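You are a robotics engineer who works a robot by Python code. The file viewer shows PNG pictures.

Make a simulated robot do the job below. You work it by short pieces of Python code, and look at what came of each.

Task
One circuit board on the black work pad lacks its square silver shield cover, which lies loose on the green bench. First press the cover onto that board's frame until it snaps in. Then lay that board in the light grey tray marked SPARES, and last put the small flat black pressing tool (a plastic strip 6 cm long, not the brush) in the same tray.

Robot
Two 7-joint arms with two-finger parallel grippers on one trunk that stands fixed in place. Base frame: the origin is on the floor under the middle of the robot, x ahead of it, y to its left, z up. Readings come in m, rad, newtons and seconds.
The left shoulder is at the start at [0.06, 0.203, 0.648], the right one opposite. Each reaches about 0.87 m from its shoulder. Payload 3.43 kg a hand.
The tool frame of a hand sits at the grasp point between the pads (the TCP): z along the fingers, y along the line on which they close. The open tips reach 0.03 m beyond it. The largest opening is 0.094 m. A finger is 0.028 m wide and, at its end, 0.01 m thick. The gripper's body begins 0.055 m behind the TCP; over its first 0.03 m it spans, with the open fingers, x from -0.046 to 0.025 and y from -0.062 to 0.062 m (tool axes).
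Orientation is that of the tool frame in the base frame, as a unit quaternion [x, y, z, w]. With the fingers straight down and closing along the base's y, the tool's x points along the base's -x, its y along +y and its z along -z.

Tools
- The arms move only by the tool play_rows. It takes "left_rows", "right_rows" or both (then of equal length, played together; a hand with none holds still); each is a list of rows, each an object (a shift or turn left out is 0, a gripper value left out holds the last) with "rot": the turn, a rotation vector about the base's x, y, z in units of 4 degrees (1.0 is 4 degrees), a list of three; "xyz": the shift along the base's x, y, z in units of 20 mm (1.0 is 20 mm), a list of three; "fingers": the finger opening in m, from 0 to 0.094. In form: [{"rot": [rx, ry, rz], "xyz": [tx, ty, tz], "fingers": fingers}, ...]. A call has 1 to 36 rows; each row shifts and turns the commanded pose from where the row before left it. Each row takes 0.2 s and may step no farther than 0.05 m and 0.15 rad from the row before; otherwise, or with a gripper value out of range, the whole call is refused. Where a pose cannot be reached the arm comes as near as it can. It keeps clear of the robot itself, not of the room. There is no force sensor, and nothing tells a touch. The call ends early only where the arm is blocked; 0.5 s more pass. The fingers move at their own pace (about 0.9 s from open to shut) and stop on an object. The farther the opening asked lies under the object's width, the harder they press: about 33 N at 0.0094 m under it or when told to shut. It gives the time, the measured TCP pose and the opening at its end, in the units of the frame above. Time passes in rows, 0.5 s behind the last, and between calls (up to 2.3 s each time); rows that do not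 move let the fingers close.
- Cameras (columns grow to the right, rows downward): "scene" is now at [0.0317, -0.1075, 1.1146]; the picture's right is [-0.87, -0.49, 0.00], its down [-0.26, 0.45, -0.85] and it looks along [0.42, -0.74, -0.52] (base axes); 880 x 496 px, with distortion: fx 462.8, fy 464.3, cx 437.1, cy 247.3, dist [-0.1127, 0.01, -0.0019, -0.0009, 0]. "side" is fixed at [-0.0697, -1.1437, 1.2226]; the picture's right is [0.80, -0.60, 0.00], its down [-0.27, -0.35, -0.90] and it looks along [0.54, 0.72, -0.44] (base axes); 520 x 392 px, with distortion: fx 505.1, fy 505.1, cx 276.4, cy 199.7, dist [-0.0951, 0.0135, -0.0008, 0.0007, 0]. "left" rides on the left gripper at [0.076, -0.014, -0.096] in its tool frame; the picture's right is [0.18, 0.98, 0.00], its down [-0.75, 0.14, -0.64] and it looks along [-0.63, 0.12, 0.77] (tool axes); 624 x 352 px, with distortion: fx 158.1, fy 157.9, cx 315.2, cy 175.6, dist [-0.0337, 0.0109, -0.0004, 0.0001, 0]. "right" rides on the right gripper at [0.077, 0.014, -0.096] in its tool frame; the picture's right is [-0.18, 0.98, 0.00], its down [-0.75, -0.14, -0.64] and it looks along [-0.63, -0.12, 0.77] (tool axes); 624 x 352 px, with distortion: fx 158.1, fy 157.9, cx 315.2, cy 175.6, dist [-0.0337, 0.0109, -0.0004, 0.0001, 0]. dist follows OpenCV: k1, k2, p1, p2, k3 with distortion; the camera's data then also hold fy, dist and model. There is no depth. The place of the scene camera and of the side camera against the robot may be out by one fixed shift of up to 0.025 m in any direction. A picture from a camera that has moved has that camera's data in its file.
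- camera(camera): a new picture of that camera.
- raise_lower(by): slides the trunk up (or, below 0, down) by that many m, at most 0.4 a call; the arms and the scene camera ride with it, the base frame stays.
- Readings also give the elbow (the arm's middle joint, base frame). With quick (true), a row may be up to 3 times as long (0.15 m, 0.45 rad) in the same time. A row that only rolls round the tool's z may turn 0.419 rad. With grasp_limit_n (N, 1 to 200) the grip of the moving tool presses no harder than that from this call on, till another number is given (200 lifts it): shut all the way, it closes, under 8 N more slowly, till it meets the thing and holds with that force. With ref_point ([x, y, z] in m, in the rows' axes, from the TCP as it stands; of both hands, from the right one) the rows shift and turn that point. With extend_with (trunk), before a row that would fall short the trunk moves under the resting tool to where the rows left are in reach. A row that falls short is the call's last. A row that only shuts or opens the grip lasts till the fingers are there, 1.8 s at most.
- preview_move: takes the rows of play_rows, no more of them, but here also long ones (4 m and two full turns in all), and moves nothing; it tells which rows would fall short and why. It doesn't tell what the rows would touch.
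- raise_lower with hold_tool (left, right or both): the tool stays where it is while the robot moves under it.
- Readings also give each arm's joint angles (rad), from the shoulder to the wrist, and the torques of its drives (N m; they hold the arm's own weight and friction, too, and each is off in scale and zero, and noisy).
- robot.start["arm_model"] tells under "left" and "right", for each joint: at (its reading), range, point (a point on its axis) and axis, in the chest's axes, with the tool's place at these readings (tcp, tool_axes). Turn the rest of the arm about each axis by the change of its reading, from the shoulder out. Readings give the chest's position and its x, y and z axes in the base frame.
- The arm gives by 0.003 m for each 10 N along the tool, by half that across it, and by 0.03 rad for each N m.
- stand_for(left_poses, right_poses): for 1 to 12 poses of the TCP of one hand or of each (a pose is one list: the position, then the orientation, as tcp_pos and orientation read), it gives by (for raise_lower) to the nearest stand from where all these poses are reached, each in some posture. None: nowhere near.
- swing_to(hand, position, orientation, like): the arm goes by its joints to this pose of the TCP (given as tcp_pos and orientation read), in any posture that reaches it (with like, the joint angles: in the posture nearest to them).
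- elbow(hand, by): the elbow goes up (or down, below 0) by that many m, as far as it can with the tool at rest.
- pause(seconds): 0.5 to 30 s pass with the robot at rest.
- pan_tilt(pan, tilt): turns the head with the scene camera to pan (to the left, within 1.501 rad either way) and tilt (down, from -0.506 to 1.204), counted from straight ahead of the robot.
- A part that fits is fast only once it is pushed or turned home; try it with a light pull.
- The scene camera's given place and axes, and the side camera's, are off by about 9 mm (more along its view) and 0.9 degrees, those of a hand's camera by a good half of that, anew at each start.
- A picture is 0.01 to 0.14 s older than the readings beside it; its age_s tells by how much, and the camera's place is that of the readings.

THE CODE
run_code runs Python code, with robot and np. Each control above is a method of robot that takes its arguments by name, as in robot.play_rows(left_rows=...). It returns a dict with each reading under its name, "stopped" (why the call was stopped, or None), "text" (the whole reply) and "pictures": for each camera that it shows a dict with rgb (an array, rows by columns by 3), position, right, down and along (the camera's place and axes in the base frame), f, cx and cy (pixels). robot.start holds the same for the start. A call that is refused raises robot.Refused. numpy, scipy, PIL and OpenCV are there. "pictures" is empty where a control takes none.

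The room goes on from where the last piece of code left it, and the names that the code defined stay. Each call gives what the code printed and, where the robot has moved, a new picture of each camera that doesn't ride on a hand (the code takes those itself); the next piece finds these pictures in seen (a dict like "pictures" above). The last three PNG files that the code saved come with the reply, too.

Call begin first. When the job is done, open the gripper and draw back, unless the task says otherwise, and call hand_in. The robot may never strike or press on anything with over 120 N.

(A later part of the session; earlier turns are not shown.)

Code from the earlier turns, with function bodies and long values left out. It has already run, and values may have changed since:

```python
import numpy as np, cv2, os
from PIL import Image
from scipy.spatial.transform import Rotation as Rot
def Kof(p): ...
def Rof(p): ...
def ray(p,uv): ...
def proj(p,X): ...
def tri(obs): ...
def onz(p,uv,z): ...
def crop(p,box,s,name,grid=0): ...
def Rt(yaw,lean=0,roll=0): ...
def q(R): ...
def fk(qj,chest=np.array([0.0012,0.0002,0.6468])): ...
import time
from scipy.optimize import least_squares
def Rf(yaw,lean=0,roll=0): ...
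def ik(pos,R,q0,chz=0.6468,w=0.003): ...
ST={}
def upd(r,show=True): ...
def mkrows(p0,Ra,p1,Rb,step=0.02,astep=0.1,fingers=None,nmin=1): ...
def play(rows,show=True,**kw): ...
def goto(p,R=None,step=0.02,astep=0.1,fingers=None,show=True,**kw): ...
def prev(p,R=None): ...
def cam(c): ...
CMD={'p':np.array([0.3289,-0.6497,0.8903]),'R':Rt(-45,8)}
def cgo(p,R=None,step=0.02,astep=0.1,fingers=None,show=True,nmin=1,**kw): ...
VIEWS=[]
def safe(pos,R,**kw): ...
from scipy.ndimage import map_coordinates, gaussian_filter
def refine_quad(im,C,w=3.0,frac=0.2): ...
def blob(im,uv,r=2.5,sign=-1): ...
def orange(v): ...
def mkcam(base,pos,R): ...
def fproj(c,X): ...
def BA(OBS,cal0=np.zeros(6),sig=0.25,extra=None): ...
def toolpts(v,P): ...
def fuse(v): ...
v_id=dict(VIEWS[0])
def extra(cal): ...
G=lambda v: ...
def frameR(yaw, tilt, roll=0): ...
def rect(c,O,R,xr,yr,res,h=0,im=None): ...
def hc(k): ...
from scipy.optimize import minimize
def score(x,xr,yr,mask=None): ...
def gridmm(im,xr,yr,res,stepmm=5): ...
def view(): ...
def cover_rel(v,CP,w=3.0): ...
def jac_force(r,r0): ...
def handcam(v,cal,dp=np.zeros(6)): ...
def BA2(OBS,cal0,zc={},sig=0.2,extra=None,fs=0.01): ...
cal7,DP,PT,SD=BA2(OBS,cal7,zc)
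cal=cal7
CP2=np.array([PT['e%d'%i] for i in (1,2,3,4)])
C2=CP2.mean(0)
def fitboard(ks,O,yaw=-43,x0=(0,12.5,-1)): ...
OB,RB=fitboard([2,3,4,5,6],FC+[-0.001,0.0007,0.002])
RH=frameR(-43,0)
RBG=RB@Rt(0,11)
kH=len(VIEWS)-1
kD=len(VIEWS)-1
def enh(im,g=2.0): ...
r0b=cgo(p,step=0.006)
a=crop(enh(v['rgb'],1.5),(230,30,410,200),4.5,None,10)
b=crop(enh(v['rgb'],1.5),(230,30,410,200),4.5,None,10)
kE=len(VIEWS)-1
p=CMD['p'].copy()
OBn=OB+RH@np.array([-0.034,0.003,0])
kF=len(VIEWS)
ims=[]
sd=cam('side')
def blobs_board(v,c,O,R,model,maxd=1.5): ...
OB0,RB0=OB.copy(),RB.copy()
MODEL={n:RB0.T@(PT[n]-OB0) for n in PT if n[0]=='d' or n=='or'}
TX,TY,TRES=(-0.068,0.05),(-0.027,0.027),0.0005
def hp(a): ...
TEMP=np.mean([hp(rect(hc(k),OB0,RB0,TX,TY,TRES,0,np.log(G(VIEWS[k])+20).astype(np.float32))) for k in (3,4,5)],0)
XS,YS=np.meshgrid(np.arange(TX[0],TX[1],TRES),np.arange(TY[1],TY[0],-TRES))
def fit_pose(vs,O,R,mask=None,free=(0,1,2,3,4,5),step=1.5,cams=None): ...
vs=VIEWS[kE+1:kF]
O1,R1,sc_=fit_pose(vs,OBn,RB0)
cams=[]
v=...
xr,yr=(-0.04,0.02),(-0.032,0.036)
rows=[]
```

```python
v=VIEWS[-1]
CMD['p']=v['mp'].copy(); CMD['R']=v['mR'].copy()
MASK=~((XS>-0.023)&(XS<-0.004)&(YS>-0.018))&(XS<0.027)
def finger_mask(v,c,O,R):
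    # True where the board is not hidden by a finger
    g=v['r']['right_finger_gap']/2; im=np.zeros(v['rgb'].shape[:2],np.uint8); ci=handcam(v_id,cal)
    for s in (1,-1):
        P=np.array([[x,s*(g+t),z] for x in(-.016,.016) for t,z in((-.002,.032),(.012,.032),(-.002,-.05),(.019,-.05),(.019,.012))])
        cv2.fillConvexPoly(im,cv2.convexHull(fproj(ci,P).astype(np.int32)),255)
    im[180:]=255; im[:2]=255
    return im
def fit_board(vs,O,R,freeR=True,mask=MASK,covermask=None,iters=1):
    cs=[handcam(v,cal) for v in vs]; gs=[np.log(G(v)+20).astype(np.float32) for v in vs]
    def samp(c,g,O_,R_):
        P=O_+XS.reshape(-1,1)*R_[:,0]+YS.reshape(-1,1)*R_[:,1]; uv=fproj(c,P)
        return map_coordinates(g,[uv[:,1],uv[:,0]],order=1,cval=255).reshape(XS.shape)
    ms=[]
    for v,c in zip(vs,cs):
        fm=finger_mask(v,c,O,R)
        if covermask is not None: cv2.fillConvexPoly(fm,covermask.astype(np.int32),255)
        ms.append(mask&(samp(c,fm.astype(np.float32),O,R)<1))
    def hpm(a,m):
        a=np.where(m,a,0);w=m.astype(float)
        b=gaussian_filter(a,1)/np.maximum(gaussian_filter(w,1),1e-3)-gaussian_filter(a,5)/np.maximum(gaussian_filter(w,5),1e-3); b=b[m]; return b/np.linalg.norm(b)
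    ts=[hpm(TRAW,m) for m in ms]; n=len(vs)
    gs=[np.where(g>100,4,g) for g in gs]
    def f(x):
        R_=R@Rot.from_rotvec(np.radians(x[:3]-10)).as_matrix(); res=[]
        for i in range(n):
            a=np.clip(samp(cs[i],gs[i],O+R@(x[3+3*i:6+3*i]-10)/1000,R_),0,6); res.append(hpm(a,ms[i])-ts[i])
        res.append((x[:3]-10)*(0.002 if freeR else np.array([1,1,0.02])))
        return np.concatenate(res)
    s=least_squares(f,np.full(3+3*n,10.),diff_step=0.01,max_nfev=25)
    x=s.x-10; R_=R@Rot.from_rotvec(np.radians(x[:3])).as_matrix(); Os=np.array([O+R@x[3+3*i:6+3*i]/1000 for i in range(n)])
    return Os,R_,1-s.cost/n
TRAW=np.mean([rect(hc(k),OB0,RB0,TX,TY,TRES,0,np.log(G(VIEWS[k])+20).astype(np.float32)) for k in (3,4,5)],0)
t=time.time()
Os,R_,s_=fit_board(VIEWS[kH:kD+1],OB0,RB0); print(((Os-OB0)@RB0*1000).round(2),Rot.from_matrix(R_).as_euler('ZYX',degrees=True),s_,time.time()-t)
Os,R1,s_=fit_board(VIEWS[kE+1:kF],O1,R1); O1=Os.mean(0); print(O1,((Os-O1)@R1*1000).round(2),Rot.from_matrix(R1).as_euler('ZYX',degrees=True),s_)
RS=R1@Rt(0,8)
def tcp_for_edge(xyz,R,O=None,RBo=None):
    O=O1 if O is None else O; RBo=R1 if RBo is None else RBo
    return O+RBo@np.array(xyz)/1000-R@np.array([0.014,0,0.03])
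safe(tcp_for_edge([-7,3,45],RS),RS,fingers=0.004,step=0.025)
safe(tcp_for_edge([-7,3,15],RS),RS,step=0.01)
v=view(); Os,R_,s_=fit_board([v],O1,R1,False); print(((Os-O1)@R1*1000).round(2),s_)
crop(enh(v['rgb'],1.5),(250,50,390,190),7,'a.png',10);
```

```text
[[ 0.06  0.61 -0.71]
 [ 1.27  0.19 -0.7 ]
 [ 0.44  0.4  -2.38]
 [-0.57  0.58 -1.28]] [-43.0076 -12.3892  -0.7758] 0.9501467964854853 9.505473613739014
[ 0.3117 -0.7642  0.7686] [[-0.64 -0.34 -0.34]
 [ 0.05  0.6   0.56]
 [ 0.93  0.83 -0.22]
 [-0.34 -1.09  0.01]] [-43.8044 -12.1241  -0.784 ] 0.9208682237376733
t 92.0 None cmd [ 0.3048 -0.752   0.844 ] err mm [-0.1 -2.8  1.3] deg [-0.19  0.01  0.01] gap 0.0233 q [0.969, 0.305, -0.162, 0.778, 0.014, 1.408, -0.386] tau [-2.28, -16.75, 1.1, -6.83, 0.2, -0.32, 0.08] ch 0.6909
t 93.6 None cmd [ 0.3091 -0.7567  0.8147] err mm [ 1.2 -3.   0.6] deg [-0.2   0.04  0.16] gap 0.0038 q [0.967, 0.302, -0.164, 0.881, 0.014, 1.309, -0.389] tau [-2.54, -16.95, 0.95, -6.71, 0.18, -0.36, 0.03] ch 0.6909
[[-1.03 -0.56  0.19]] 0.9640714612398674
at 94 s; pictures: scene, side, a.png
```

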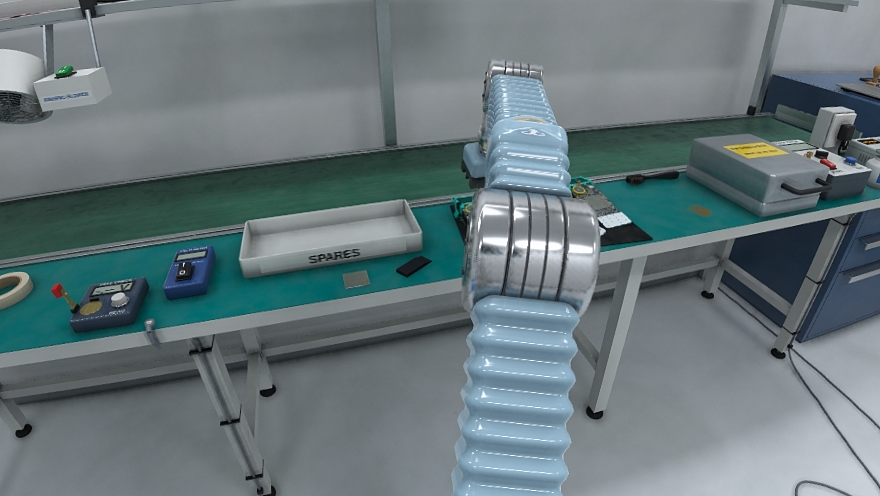

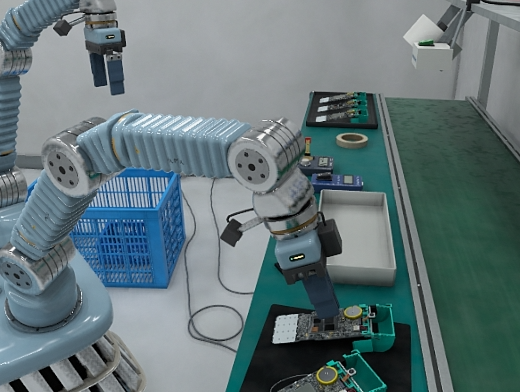

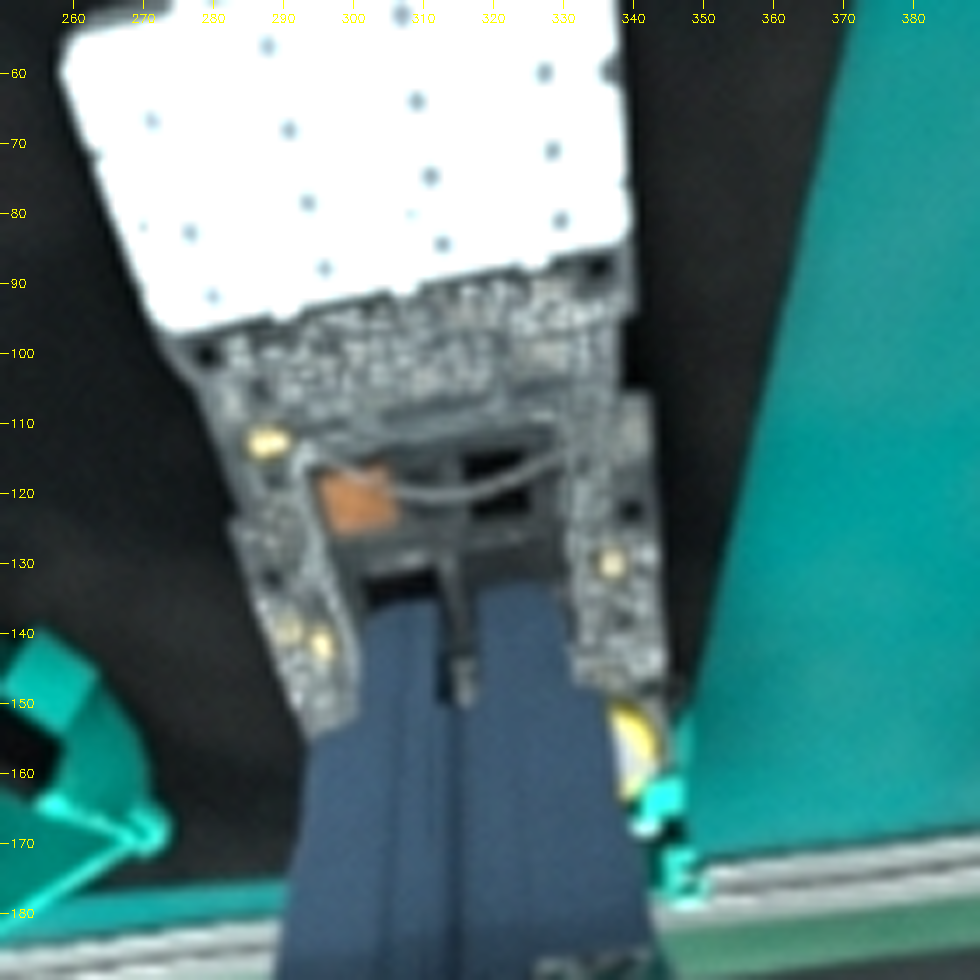

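```python
def rel(v,pt=(0.014,0,0.03),covermask=None,mask=MASK):
    Os,R_,s_=fit_board([v],O1,R1,False,mask=mask,covermask=covermask)
    return (R_.T@(v['mp']+v['mR']@np.array(pt)-Os[0])*1000).round(2),round(s_,3),((Os[0]-O1)@R1*1000).round(1),round(float(np.degrees(Rot.from_matrix(R1.T@R_).as_rotvec()[2])),2)
def bmove(d,**kw): return cgo(CMD['p']+R1@np.array(d)/1000,show=False,**kw)
print(rel(v))
bmove([-1.5,1.0,-8],step=0.004); r0=ST['r']; v=view(); print(rel(v))
for i in range(10):
    r=bmove([0,0,-1.2]); v=view(); F=R1.T@jac_force(r,r0); print(rel(v),F.round(1))
    if F[2]>2.5: break
crop(enh(v['rgb'],1.5),(250,50,390,190),7,'a.png',10);
```

```text
(array([-3.72,  1.3 , 14.68]), np.float64(0.964), array([-1. , -0.6,  0.2]), 0.12)
(array([-5.44,  3.53,  8.53]), np.float64(0.976), array([ 0.3,  0.1, -0.6]), 0.18)
(array([-4.47,  2.57,  6.85]), np.float64(0.964), array([ 0.4, -0.2,  0.1]), 0.17) [ 1.8 -1.  -0.7]
(array([-5.09,  3.11,  5.4 ]), np.float64(0.973), array([-0.4,  0.3, -0.4]), 0.1) [ 0.4 -0.2 -0. ]
(array([-5.22,  2.44,  4.23]), np.float64(0.964), array([-0. ,  0.1, -0.1]), 0.06) [ 1.4 -0.2  0. ]
(array([-5.42,  2.41,  2.65]), np.float64(0.964), array([ 0.2,  0.1, -0.3]), 0.05) [ 1.5 -0.7 -0.9]
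(array([-5.52,  1.7 ,  1.72]), np.float64(0.966), array([-0.4,  0.3, -0.2]), 0.16) [ 0.1 -0.5  0.2]
(array([-5.47,  2.09,  1.39]), np.float64(0.964), array([-0.6,  0.1, -0.2]), 0.01) [ 0.3 -0.5  1.7]
(array([-5.57,  2.13,  1.43]), np.float64(0.964), array([-0.6,  0.1, -0.3]), 0.07) [ 2.2 -1.4  3.7]
at 99 s; pictures: scene, side, a.png
```

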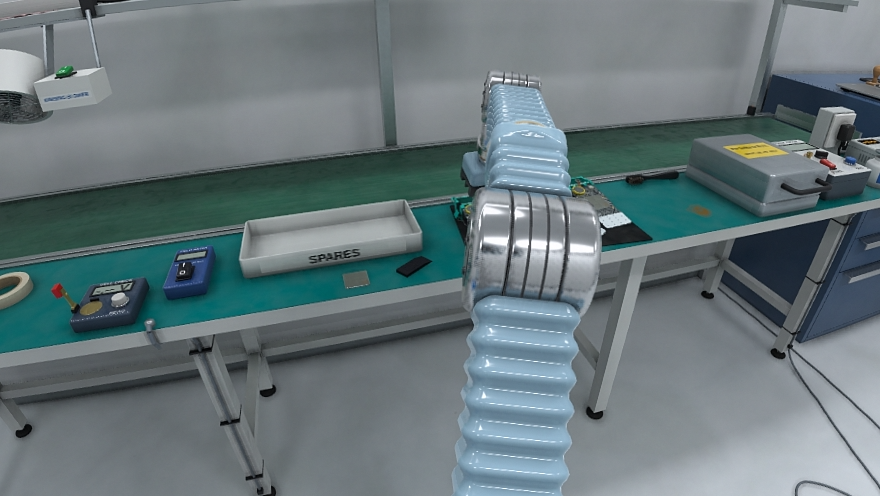

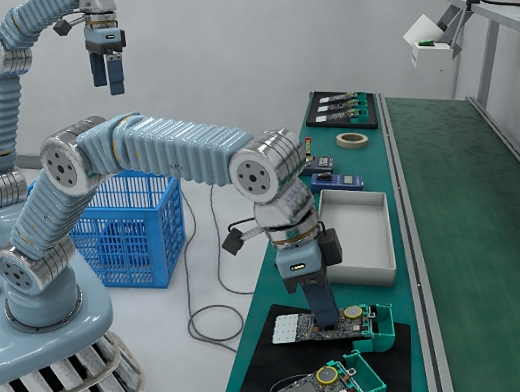

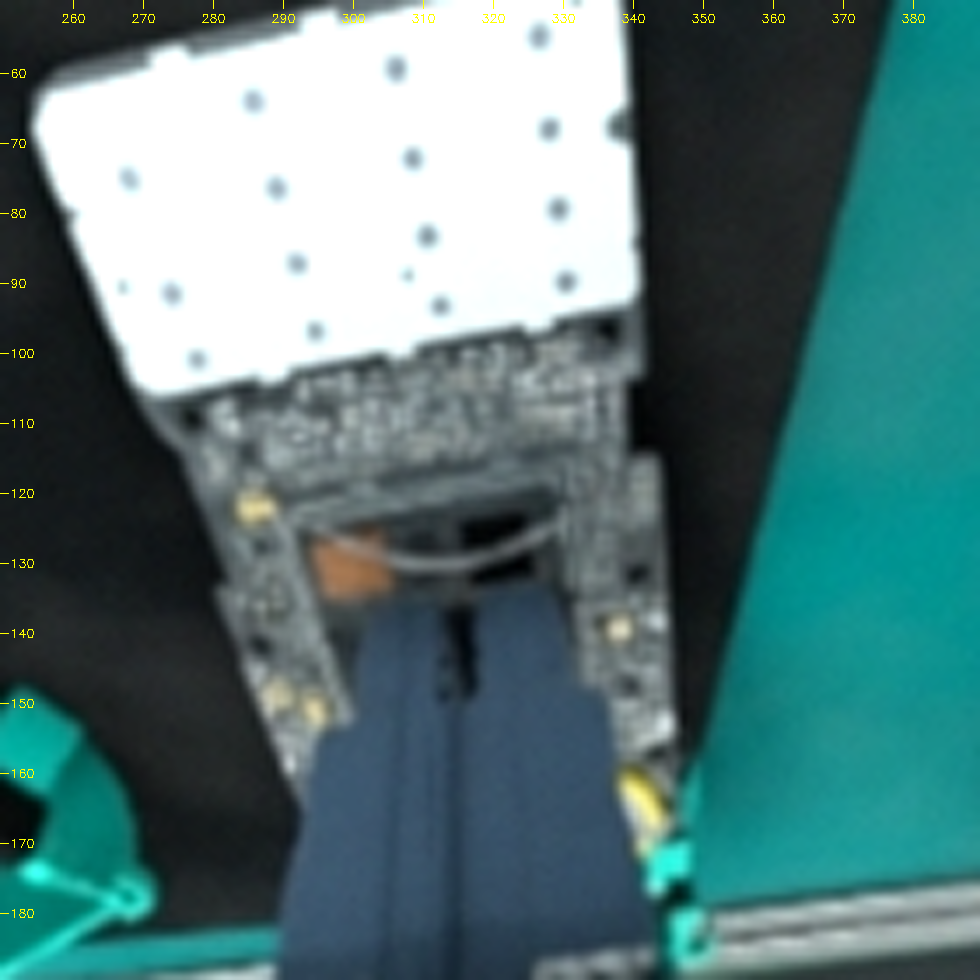

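```python
r=bmove([0,1,3.2]); v=view(); print(rel(v),(R1.T@jac_force(r,r0)).round(1))
ims=[]
for d in (6,4,4,4):
    r=bmove([-d,0,0],nmin=3); v=view(); F=R1.T@jac_force(r,r0); print(rel(v),F.round(1)); ims.append(crop(enh(v['rgb'],1.9),(270,100,360,165),8,None,10))
    if np.linalg.norm(F)>6: break
while len(ims)<4: ims.append(ims[-1])
Image.fromarray(np.vstack([np.hstack(ims[:2]),np.hstack(ims[2:4])])).save('a.png')
```

```text
(array([-5.26,  2.52,  1.86]), np.float64(0.97), array([0.2, 0.5, 0.1]), 0.1) [ 1.1 -1.  -0.6]
(array([-12.38,   3.28,   2.89]), np.float64(0.971), array([-0.5, -0.7,  0.1]), 0.01) [-0.5 -0.1  0.7]
(array([-15.13,   3.88,   2.23]), np.float64(0.971), array([-0.4,  0. , -0.1]), -0.08) [ 1.1 -0.3 -0.1]
(array([-20.4 ,   3.39,   1.61]), np.float64(0.968), array([-0.6, -0.6, -0.1]), -0.1) [ 0.6 -2.3  2.2]
(array([-21.28,   4.37,   1.24]), np.float64(0.972), array([-0.9,  0.6, -0.6]), -0.09) [ 3.1 -1.6  3.7]
at 104 s; pictures: scene, side, a.png
```

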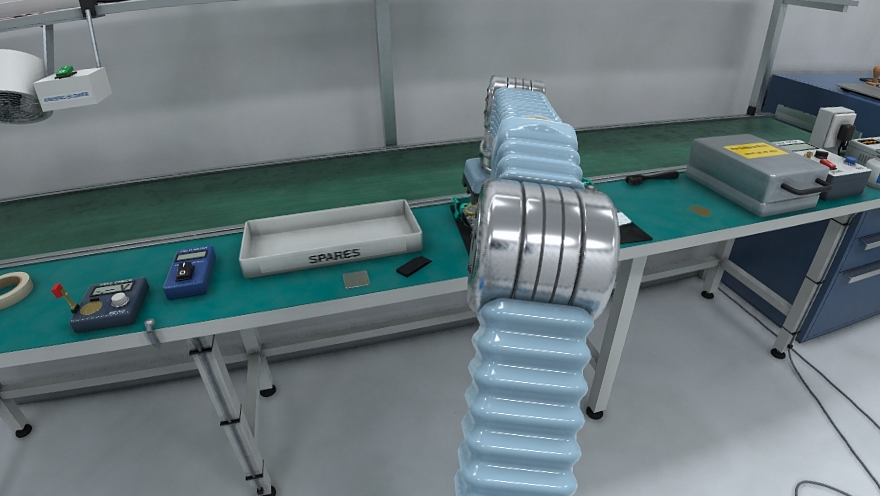

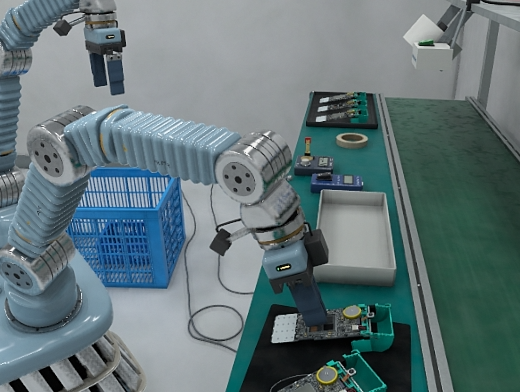

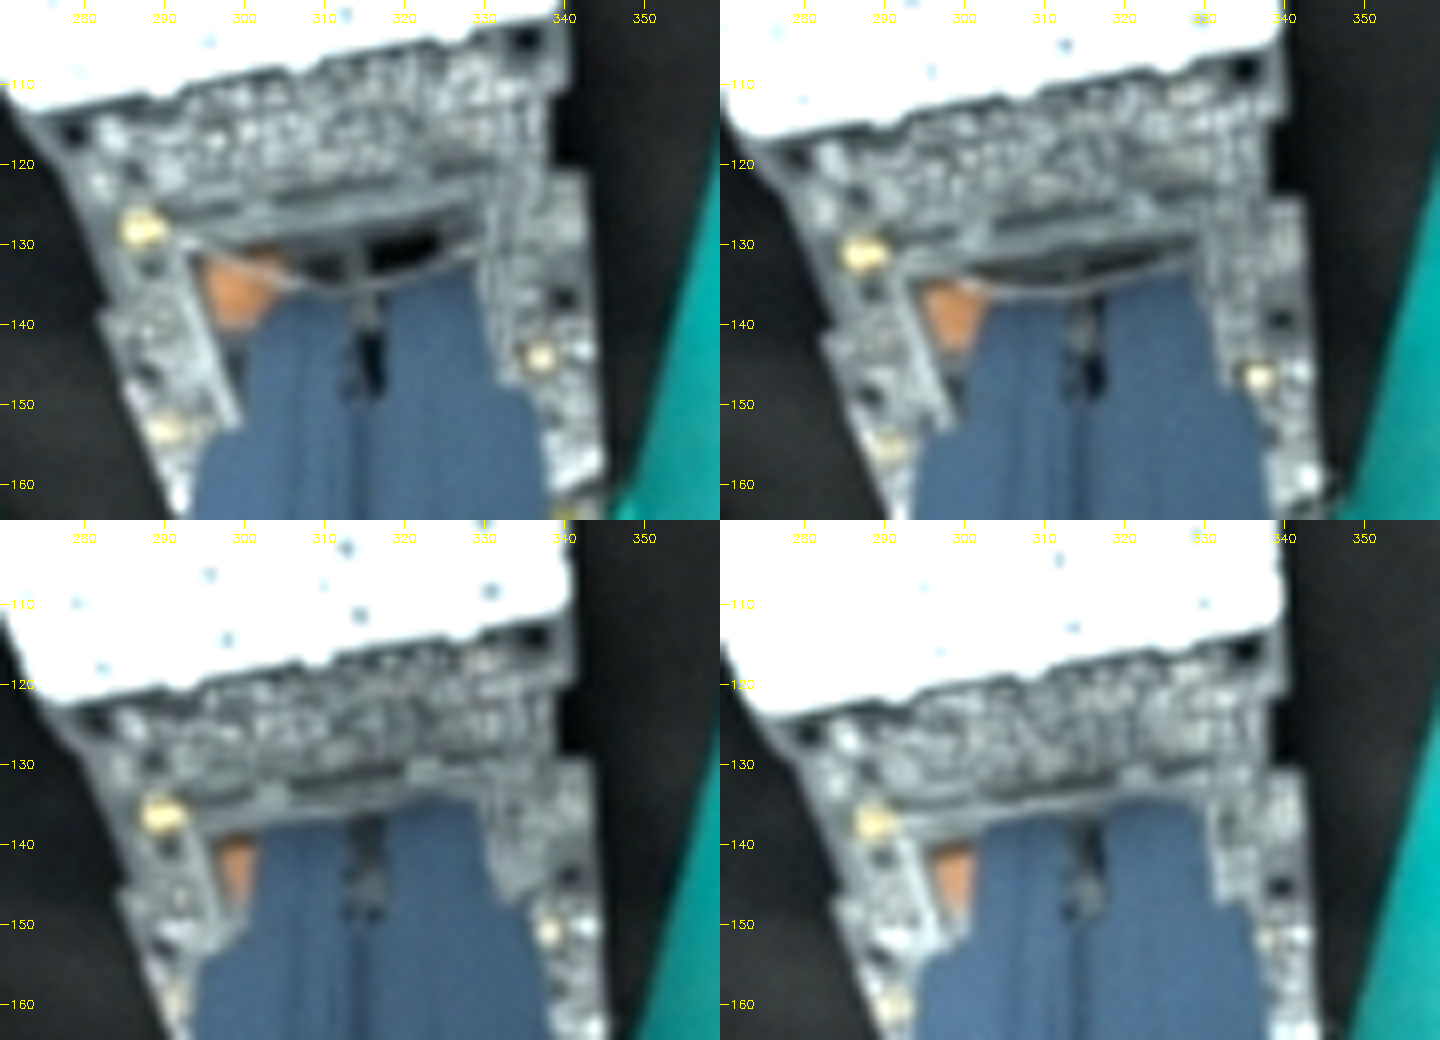

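```python
r=bmove([1,0,2.0]); v=view(); print(rel(v),(R1.T@jac_force(r,r0)).round(1))
xr,yr=(-0.036,-0.004),(-0.032,0.034)
def rv(v,O,R,h=0,g=2.0):
    Os,R_,s_=fit_board([v],O,R,False)
    return gridmm(enh(rect(handcam(v,cal),Os[0],R_,xr,yr,0.0001,h),g),xr,yr,0.0001)
ims=[rv(VIEWS[kD],OB0,RB0),rv(VIEWS[kD-1],OB0,RB0),rv(VIEWS[kE],O1,R1),rv(VIEWS[-6],O1,R1),rv(v,O1,R1)]
Image.fromarray(np.hstack(ims)).save('a.png')
```

```text
(array([-21.07,   3.73,   2.11]), np.float64(0.973), array([-1.9, -0.5,  0.1]), -0.21) [-0.2 -0.2  0.4]
at 105 s; pictures: scene, side, a.png
```

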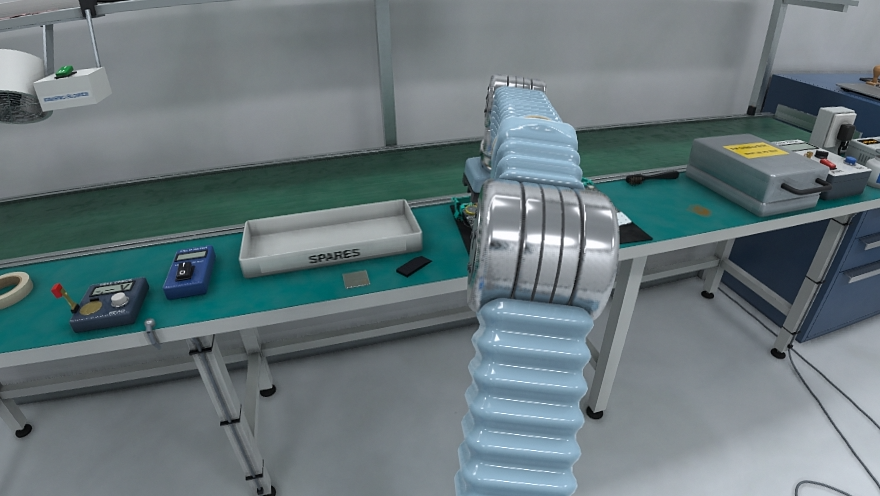

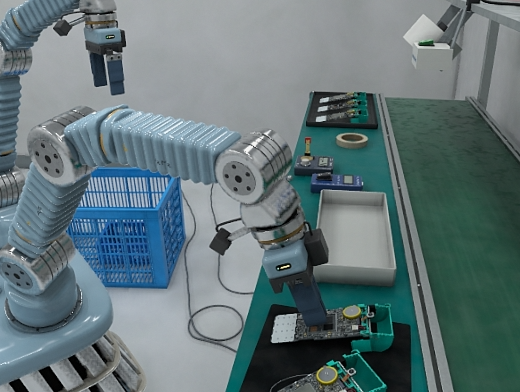

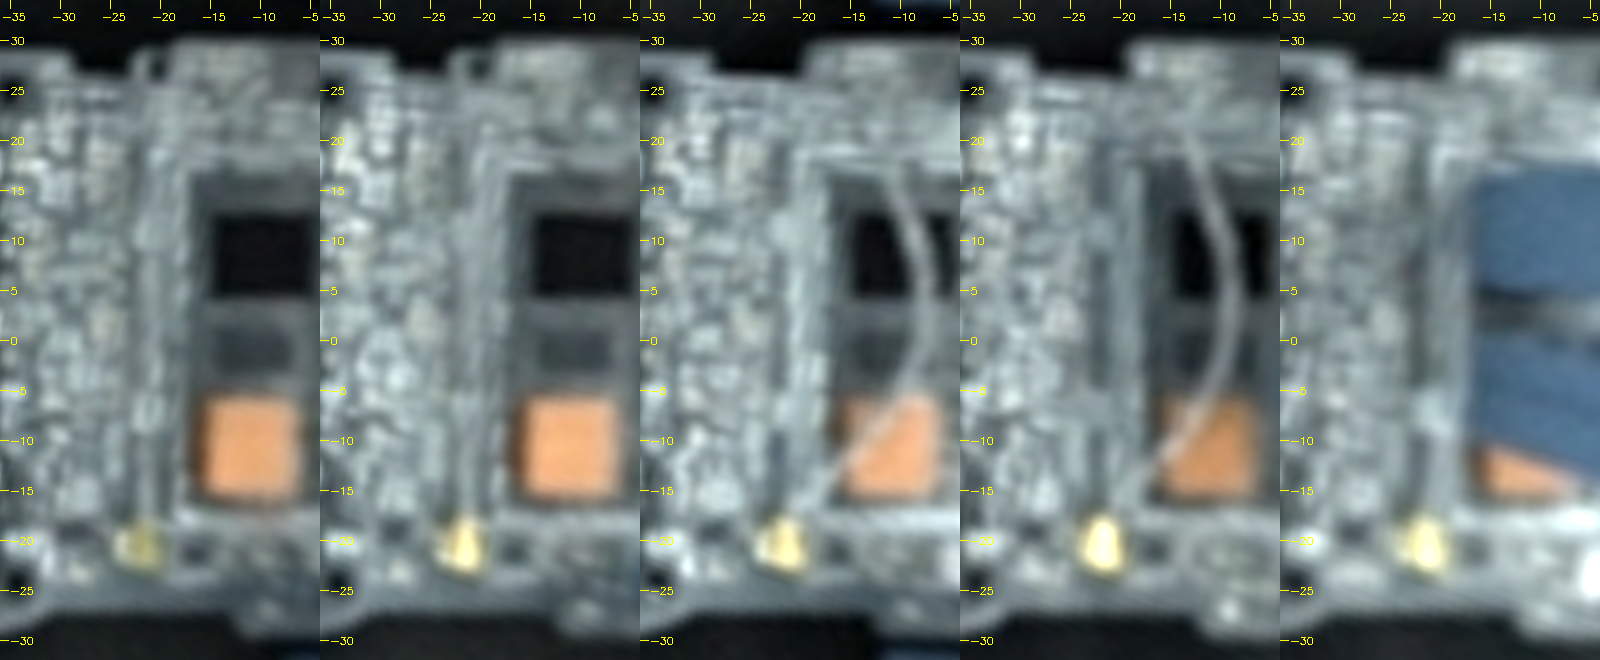

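```python
r=bmove([-5,0,1.2],nmin=3); v=view(); print(rel(v),(R1.T@jac_force(r,r0)).round(1))
a=crop(enh(v['rgb'],1.9),(270,100,360,165),8,None,10)
r=bmove([6,0,14],nmin=4); v=view(); print(rel(v))
b=crop(enh(v['rgb'],1.9),(270,90,360,155),8,None,10)
Image.fromarray(np.hstack([a,b])).save('a.png')
```

```text
(array([-25.53,   3.21,   4.82]), np.float64(0.966), array([-1.4,  0.8, -0.3]), -0.26) [-1.2 -0.3  1.8]
(array([-19.34,   4.33,  16.82]), np.float64(0.963), array([-2.2,  0.1, -0.3]), -0.27)
at 107 s; pictures: scene, side, a.png
```

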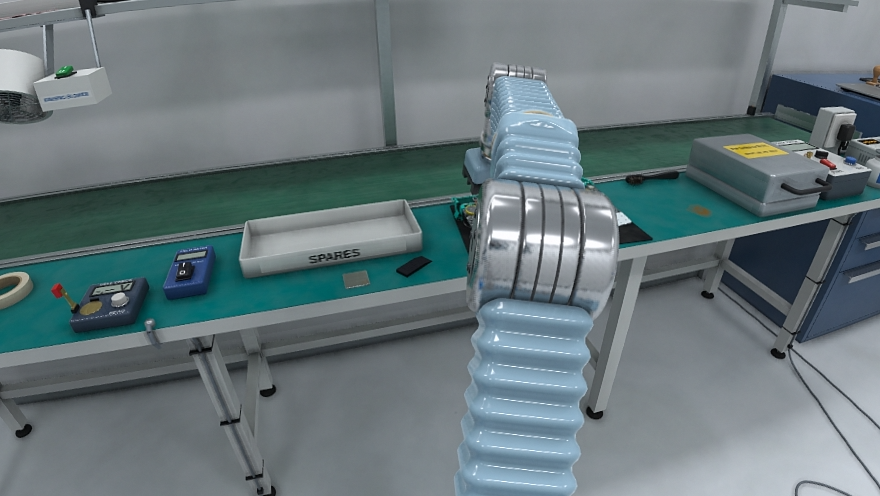

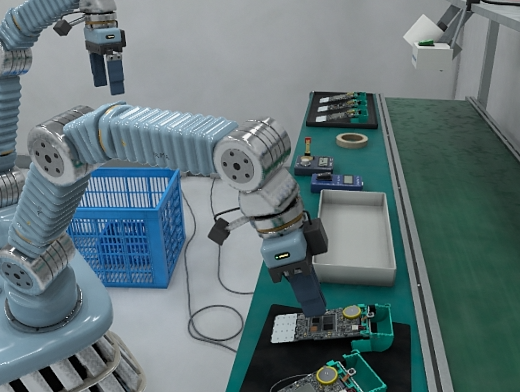

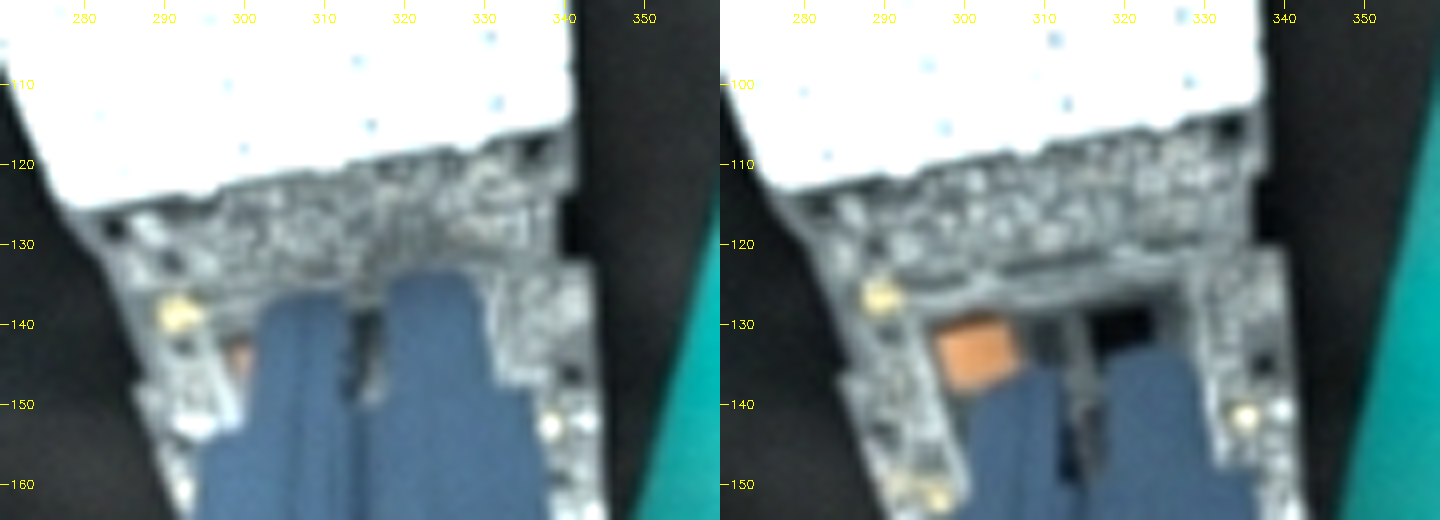

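```python
kG=len(VIEWS)-1
bmove([0,0,15],fingers=0.06,step=0.008)
safe(O1+RH@[-0.02,-0.01,0.05],Rt(-100,8,12),astep=0.12); view()
safe(O1+RH@[-0.03,-0.05,0.065],Rt(-75,20,0),astep=0.12); view()
safe(O1+RH@[-0.02,0.0,0.06],Rt(-43,15,0),astep=0.12); view()
safe(O1+RH@[-0.02,0.01,0.055],Rt(15,3,-15),astep=0.12); view()
kI=len(VIEWS)
vs=[VIEWS[k] for k in (kG,kG+1,kG+3,kG+4)]
O1=O1+R1@np.array([-0.0017,0,0])
Os,R1,s_=fit_board(vs,O1,R1); O1=Os.mean(0); print(O1,((Os-O1)@R1*1000).round(2),Rot.from_matrix(R1).as_euler('ZYX',degrees=True),s_)
xr,yr=(-0.04,0.005),(-0.030,0.034)
rows=[]
for h in (0,0.006):
    rows.append(np.hstack([gridmm(enh(rect(handcam(v,cal),O,R1,xr,yr,0.00011,h),1.8),xr,yr,0.00011) for v,O in zip(vs,Os)]))
Image.fromarray(np.vstack(rows)).save('a.png')
crop(VIEWS[kG+2],(180,0,460,200),5,'b.png',10);
```

```text
t 110.6 None cmd [ 0.2903 -0.7579  0.8186] err mm [ 1.5 -2.9  0. ] deg [-0.33  0.13 -0.12] gap 0.0597 q [0.944, 0.384, -0.304, 0.71, 0.096, 1.501, 0.525] tau [-2.4, -16.96, 0.44, -6.74, 0.25, -0.26, 0.06] ch 0.691
t 112.1 None cmd [ 0.2557 -0.7804  0.8336] err mm [ 1.  -1.8  0. ] deg [-0.18 -0.19 -0.04] gap 0.0597 q [0.941, 0.311, -0.302, 0.803, -0.059, 1.358, 0.089] tau [-2.56, -16.32, 0.2, -6.89, -0.06, -0.35, 0.05] ch 0.691
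t 113.5 None cmd [ 0.2971 -0.7506  0.8286] err mm [ 1.5 -2.   1.6] deg [-0.46 -0.12  0.14] gap 0.0597 q [0.972, 0.349, -0.185, 0.735, 0.021, 1.492, -0.412] tau [-2.4, -16.52, 0.79, -6.69, 0.26, -0.22, 0.07] ch 0.691
t 115.8 None cmd [ 0.3039 -0.7433  0.8236] err mm [ 2.7 -2.9 -0.9] deg [ 0.35 -0.17  0.39] gap 0.0597 q [0.958, 0.319, -0.089, 0.815, -0.152, 1.436, -1.34] tau [-2.79, -16.57, 1.17, -6.71, 0.08, -0.3, 0.08] ch 0.691
[ 0.3111 -0.7628  0.7684] [[-0.68 -0.64 -0.42]
 [ 0.05 -0.16 -0.18]
 [ 0.87  0.2   0.33]
 [-0.24  0.59  0.27]] [-44.2005 -12.3854  -1.2509] 0.9211069571447051
at 116 s; pictures: scene, side, a.png, b.png
```

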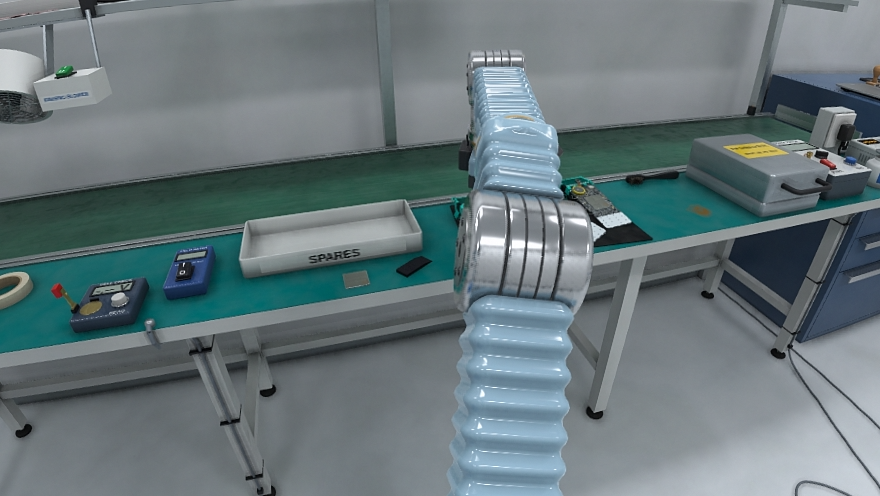

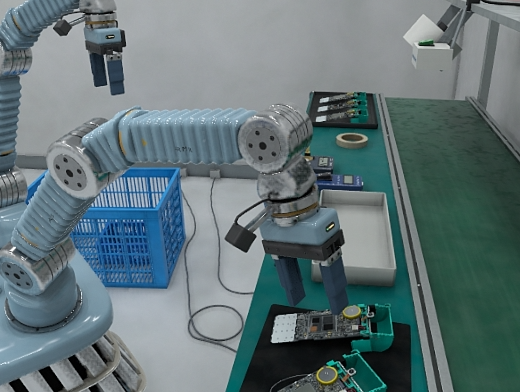

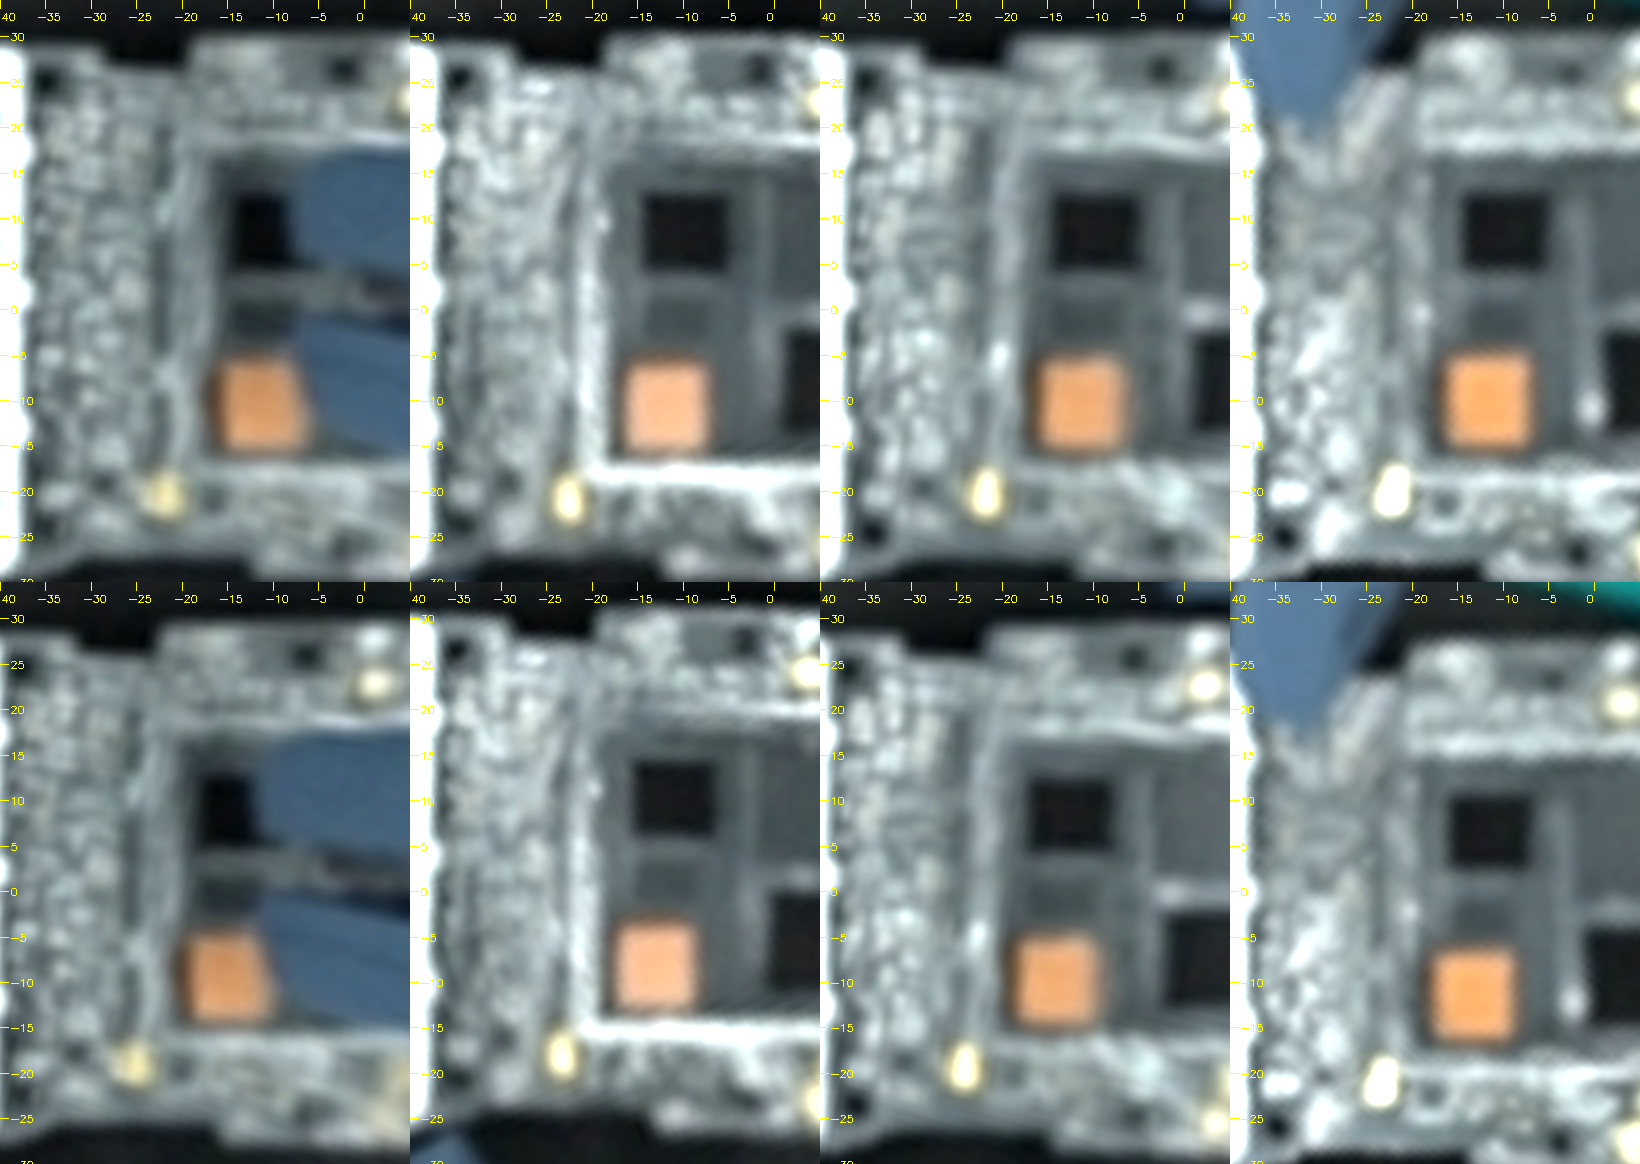

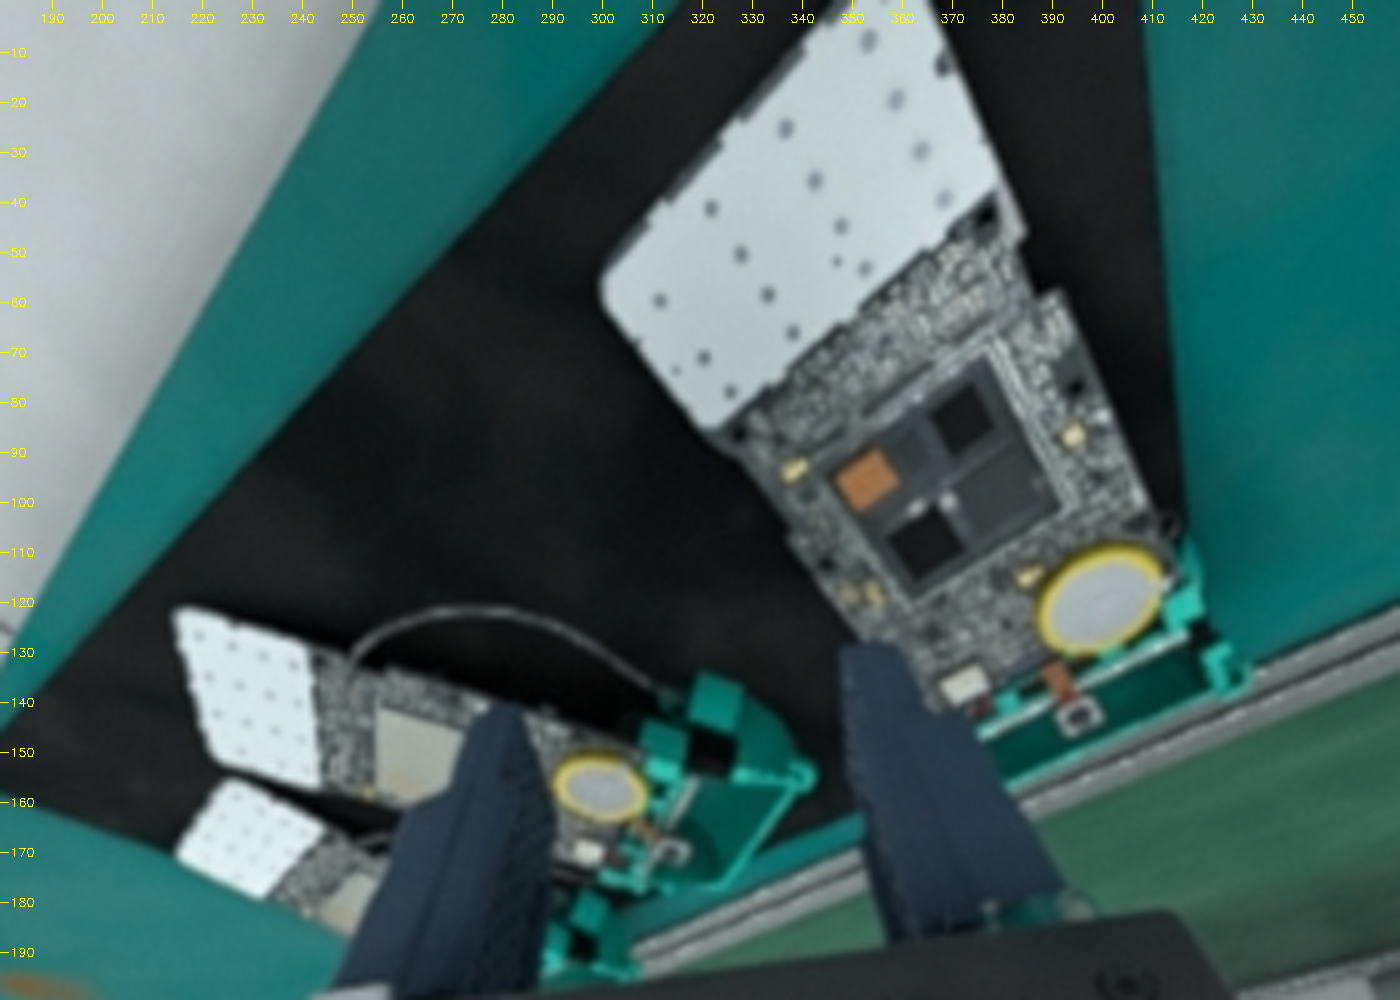

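```python
FV=[]
for k in (3,4,5,6,kH,kH+1,kH+2,kD):
    Os,R_,s_=fit_board([VIEWS[k]],OB0,RB0,False); FV.append((k,Os[0],R_))
for k in (kG+1,kG+2,kG+3,kG+4):
    Os,R_,s_=fit_board([VIEWS[k]],O1,R1,False); FV.append((k,Os[0],R_))
xr,yr=(-0.027,0.027),(-0.027,0.027); res=0.0001
ims=[]
for h in (0,0.001):
    A=np.mean([rect(handcam(VIEWS[k],cal),O,R,xr,yr,res,h).astype(float) for k,O,R in FV],0)
    ims.append(gridmm(np.clip((A-30)*2.6,0,255).astype(np.uint8),xr,yr,res))
    g=A.mean(2); xs=np.arange(xr[0],xr[1],res)*1000; ys=np.arange(yr[1],yr[0],-res)*1000
    for nm,sel in (('lo',(-14,-2)),('hi',(2,14))):
        py=g[:,(xs>sel[0])&(xs<sel[1])].mean(1); px=g[(ys>sel[0])&(ys<sel[1])].mean(0)
        def pk(a,c,lo,hi):
            m=(c>lo)&(c<hi); gr=np.gradient(a,c); 
            return round(c[m][np.argmax(a[m])],1),round(c[m][np.argmax(gr[m]*np.sign(lo))],1)
        print(h,nm,'y+',pk(py,ys,15.5,21),'y-',pk(py,ys,-21,-15.5),'x+',pk(px,xs,16,21.5),'x-',pk(px,xs,-20.5,-16))
Image.fromarray(cv2.resize(np.hstack(ims),None,fx=1.5,fy=1.5)).save('a.png')
```

```text
0 lo y+ (np.float64(18.9), np.float64(16.7)) y- (np.float64(-18.5), np.float64(-17.1)) x+ (np.float64(19.1), np.float64(17.6)) x- (np.float64(-20.4), np.float64(-17.8))
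0 hi y+ (np.float64(18.8), np.float64(16.7)) y- (np.float64(-18.3), np.float64(-17.0)) x+ (np.float64(19.1), np.float64(17.7)) x- (np.float64(-20.3), np.float64(-17.5))
0.001 lo y+ (np.float64(18.9), np.float64(16.7)) y- (np.float64(-18.3), np.float64(-16.8)) x+ (np.float64(18.4), np.float64(16.9)) x- (np.float64(-20.4), np.float64(-18.2))
0.001 hi y+ (np.float64(18.8), np.float64(16.6)) y- (np.float64(-18.0), np.float64(-16.7)) x+ (np.float64(18.5), np.float64(17.2)) x- (np.float64(-20.4), np.float64(-18.1))
at 116 s; pictures: a.png
```

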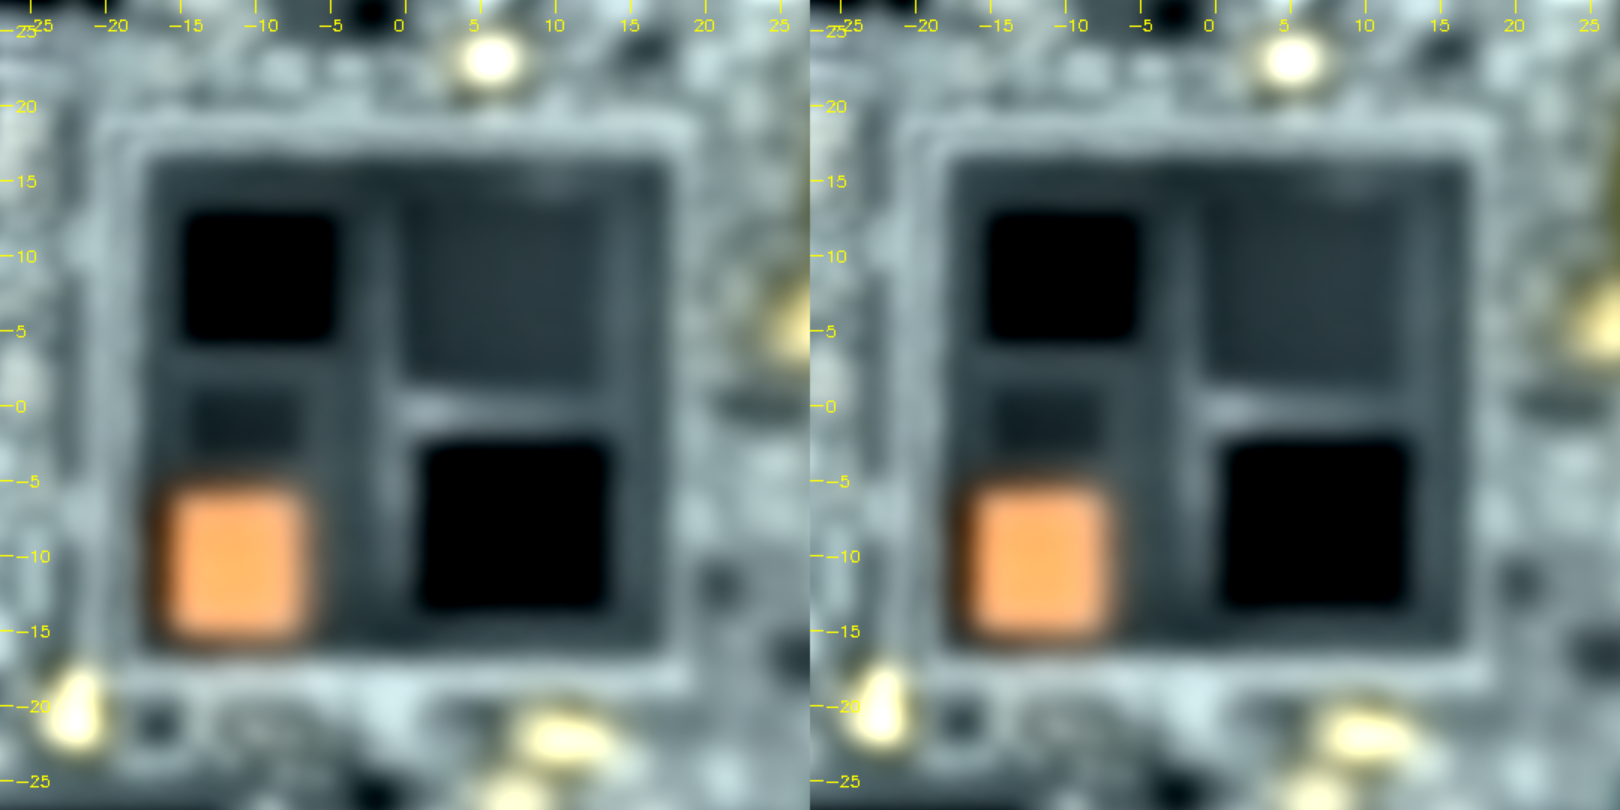

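```python
FCB=np.array([-0.0004,-0.0001,0.001])
RG=Rt(-44.3,0)
cgo(CMD['p']+[0,0.02,0.03],step=0.02)
safe([C2[0],C2[1],0.85],RG,step=0.03,astep=0.12,fingers=0.05)
cgo([C2[0]-0.001,C2[1]+0.002,0.80],step=0.015); v=view(); e=cover_rel(v,CP2,w=4); print(v['mp'],e)
pg=np.array([C2[0],C2[1],0.7803])
off=CMD['p']-e[0]; print(off)
r0=cgo(pg+off*[1,1,0]+[0,0,0.006],step=0.006); v=view(); e=cover_rel(v,CP2); print(((e[0]-pg)*1000).round(1))
off=CMD['p']-e[0]
for dz in np.arange(0.003,-0.0065,-0.001):
    r=cgo(pg+off*[1,1,0]+[0,0,dz],show=False); v=view(); e=cover_rel(v,CP2)
    F=jac_force(r,r0)
    print(round(dz,4),'meas',((v['mp']-pg)*1000).round(1),'vis',((e[0]-pg)*1000).round(1),round(e[2],2),'F',F.round(1),r['stopped'])
    if F[2]>3: break
Cpre=e[1]
crop(v,(260,90,380,190),9,'a.png',10);
```

```text
t 116.7 None cmd [ 0.3039 -0.7233  0.8536] err mm [ 2.3 -1.9  0.5] deg [ 0.25 -0.21  0.16] gap 0.0597 q [0.916, 0.274, -0.086, 0.803, -0.178, 1.501, -1.311] tau [-2.89, -15.58, 1.37, -6.44, -0.04, -0.25, 0.06] ch 0.6909
t 119.0 None cmd [ 0.4266 -0.5482  0.85  ] err mm [ 2.8 -2.5 -2.6] deg [-0.3  -0.13  0.1 ] gap 0.0496 q [0.435, 0.281, -0.098, 0.953, -0.281, 1.714, 0.178] tau [-3.67, -14.14, 2.18, -6.32, 0.14, -0.06, 0.02] ch 0.691
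t 120.2 None cmd [ 0.4256 -0.5462  0.8   ] err mm [ 2.6 -1.4 -2.2] deg [-0.38 -0.34  0.14] gap 0.0496 q [0.517, 0.239, -0.017, 1.169, -0.298, 1.539, 0.216] tau [-3.78, -13.8, 2.23, -6.18, 0.11, -0.09, 0.01] ch 0.691
[ 0.4283 -0.5479  0.7983] (array([ 0.4291, -0.5496,  0.7988]), array([[331.0602, 114.9461],
       [335.1759, 149.034 ],
       [303.1736, 154.0813],
       [294.595 , 121.9857]]), np.float64(0.37146574090513695))
[-0.0035  0.0034  0.0012]
t 121.2 None cmd [ 0.4231 -0.5448  0.7863] err mm [ 1.5 -2.9 -1. ] deg [-0.38 -0.34  0.14] gap 0.0496 q [0.525, 0.225, -0.023, 1.229, -0.295, 1.492, 0.216] tau [-3.87, -14.06, 2.44, -6.24, 0.11, -0.04, 0.01] ch 0.691
[-0.2 -1.   5.1]
0.003 meas [-1.2  2.1  0.5] vis [-0.3  0.6  1.7] 0.36 F [0.4 0.2 0.2] None
0.002 meas [-1.3  2.1  0.6] vis [-0.6  0.3  1.2] 0.3 F [-1.8  0.5  0.9] None
0.001 meas [0.1 2.9 0.2] vis [0.5 1.9 0.3] 0.3 F [-0.9  1.2  1. ] None
0.0 meas [-1.  3. -0.] vis [ 0.3  1.2 -0.1] 0.2 F [ 1.8 -0.6  2.6] None
-0.001 meas [-1.3  2.9 -0. ] vis [-0.2  1.3 -0.1] 0.28 F [1.  0.6 5.7] None
at 124 s; pictures: scene, side, a.png
```

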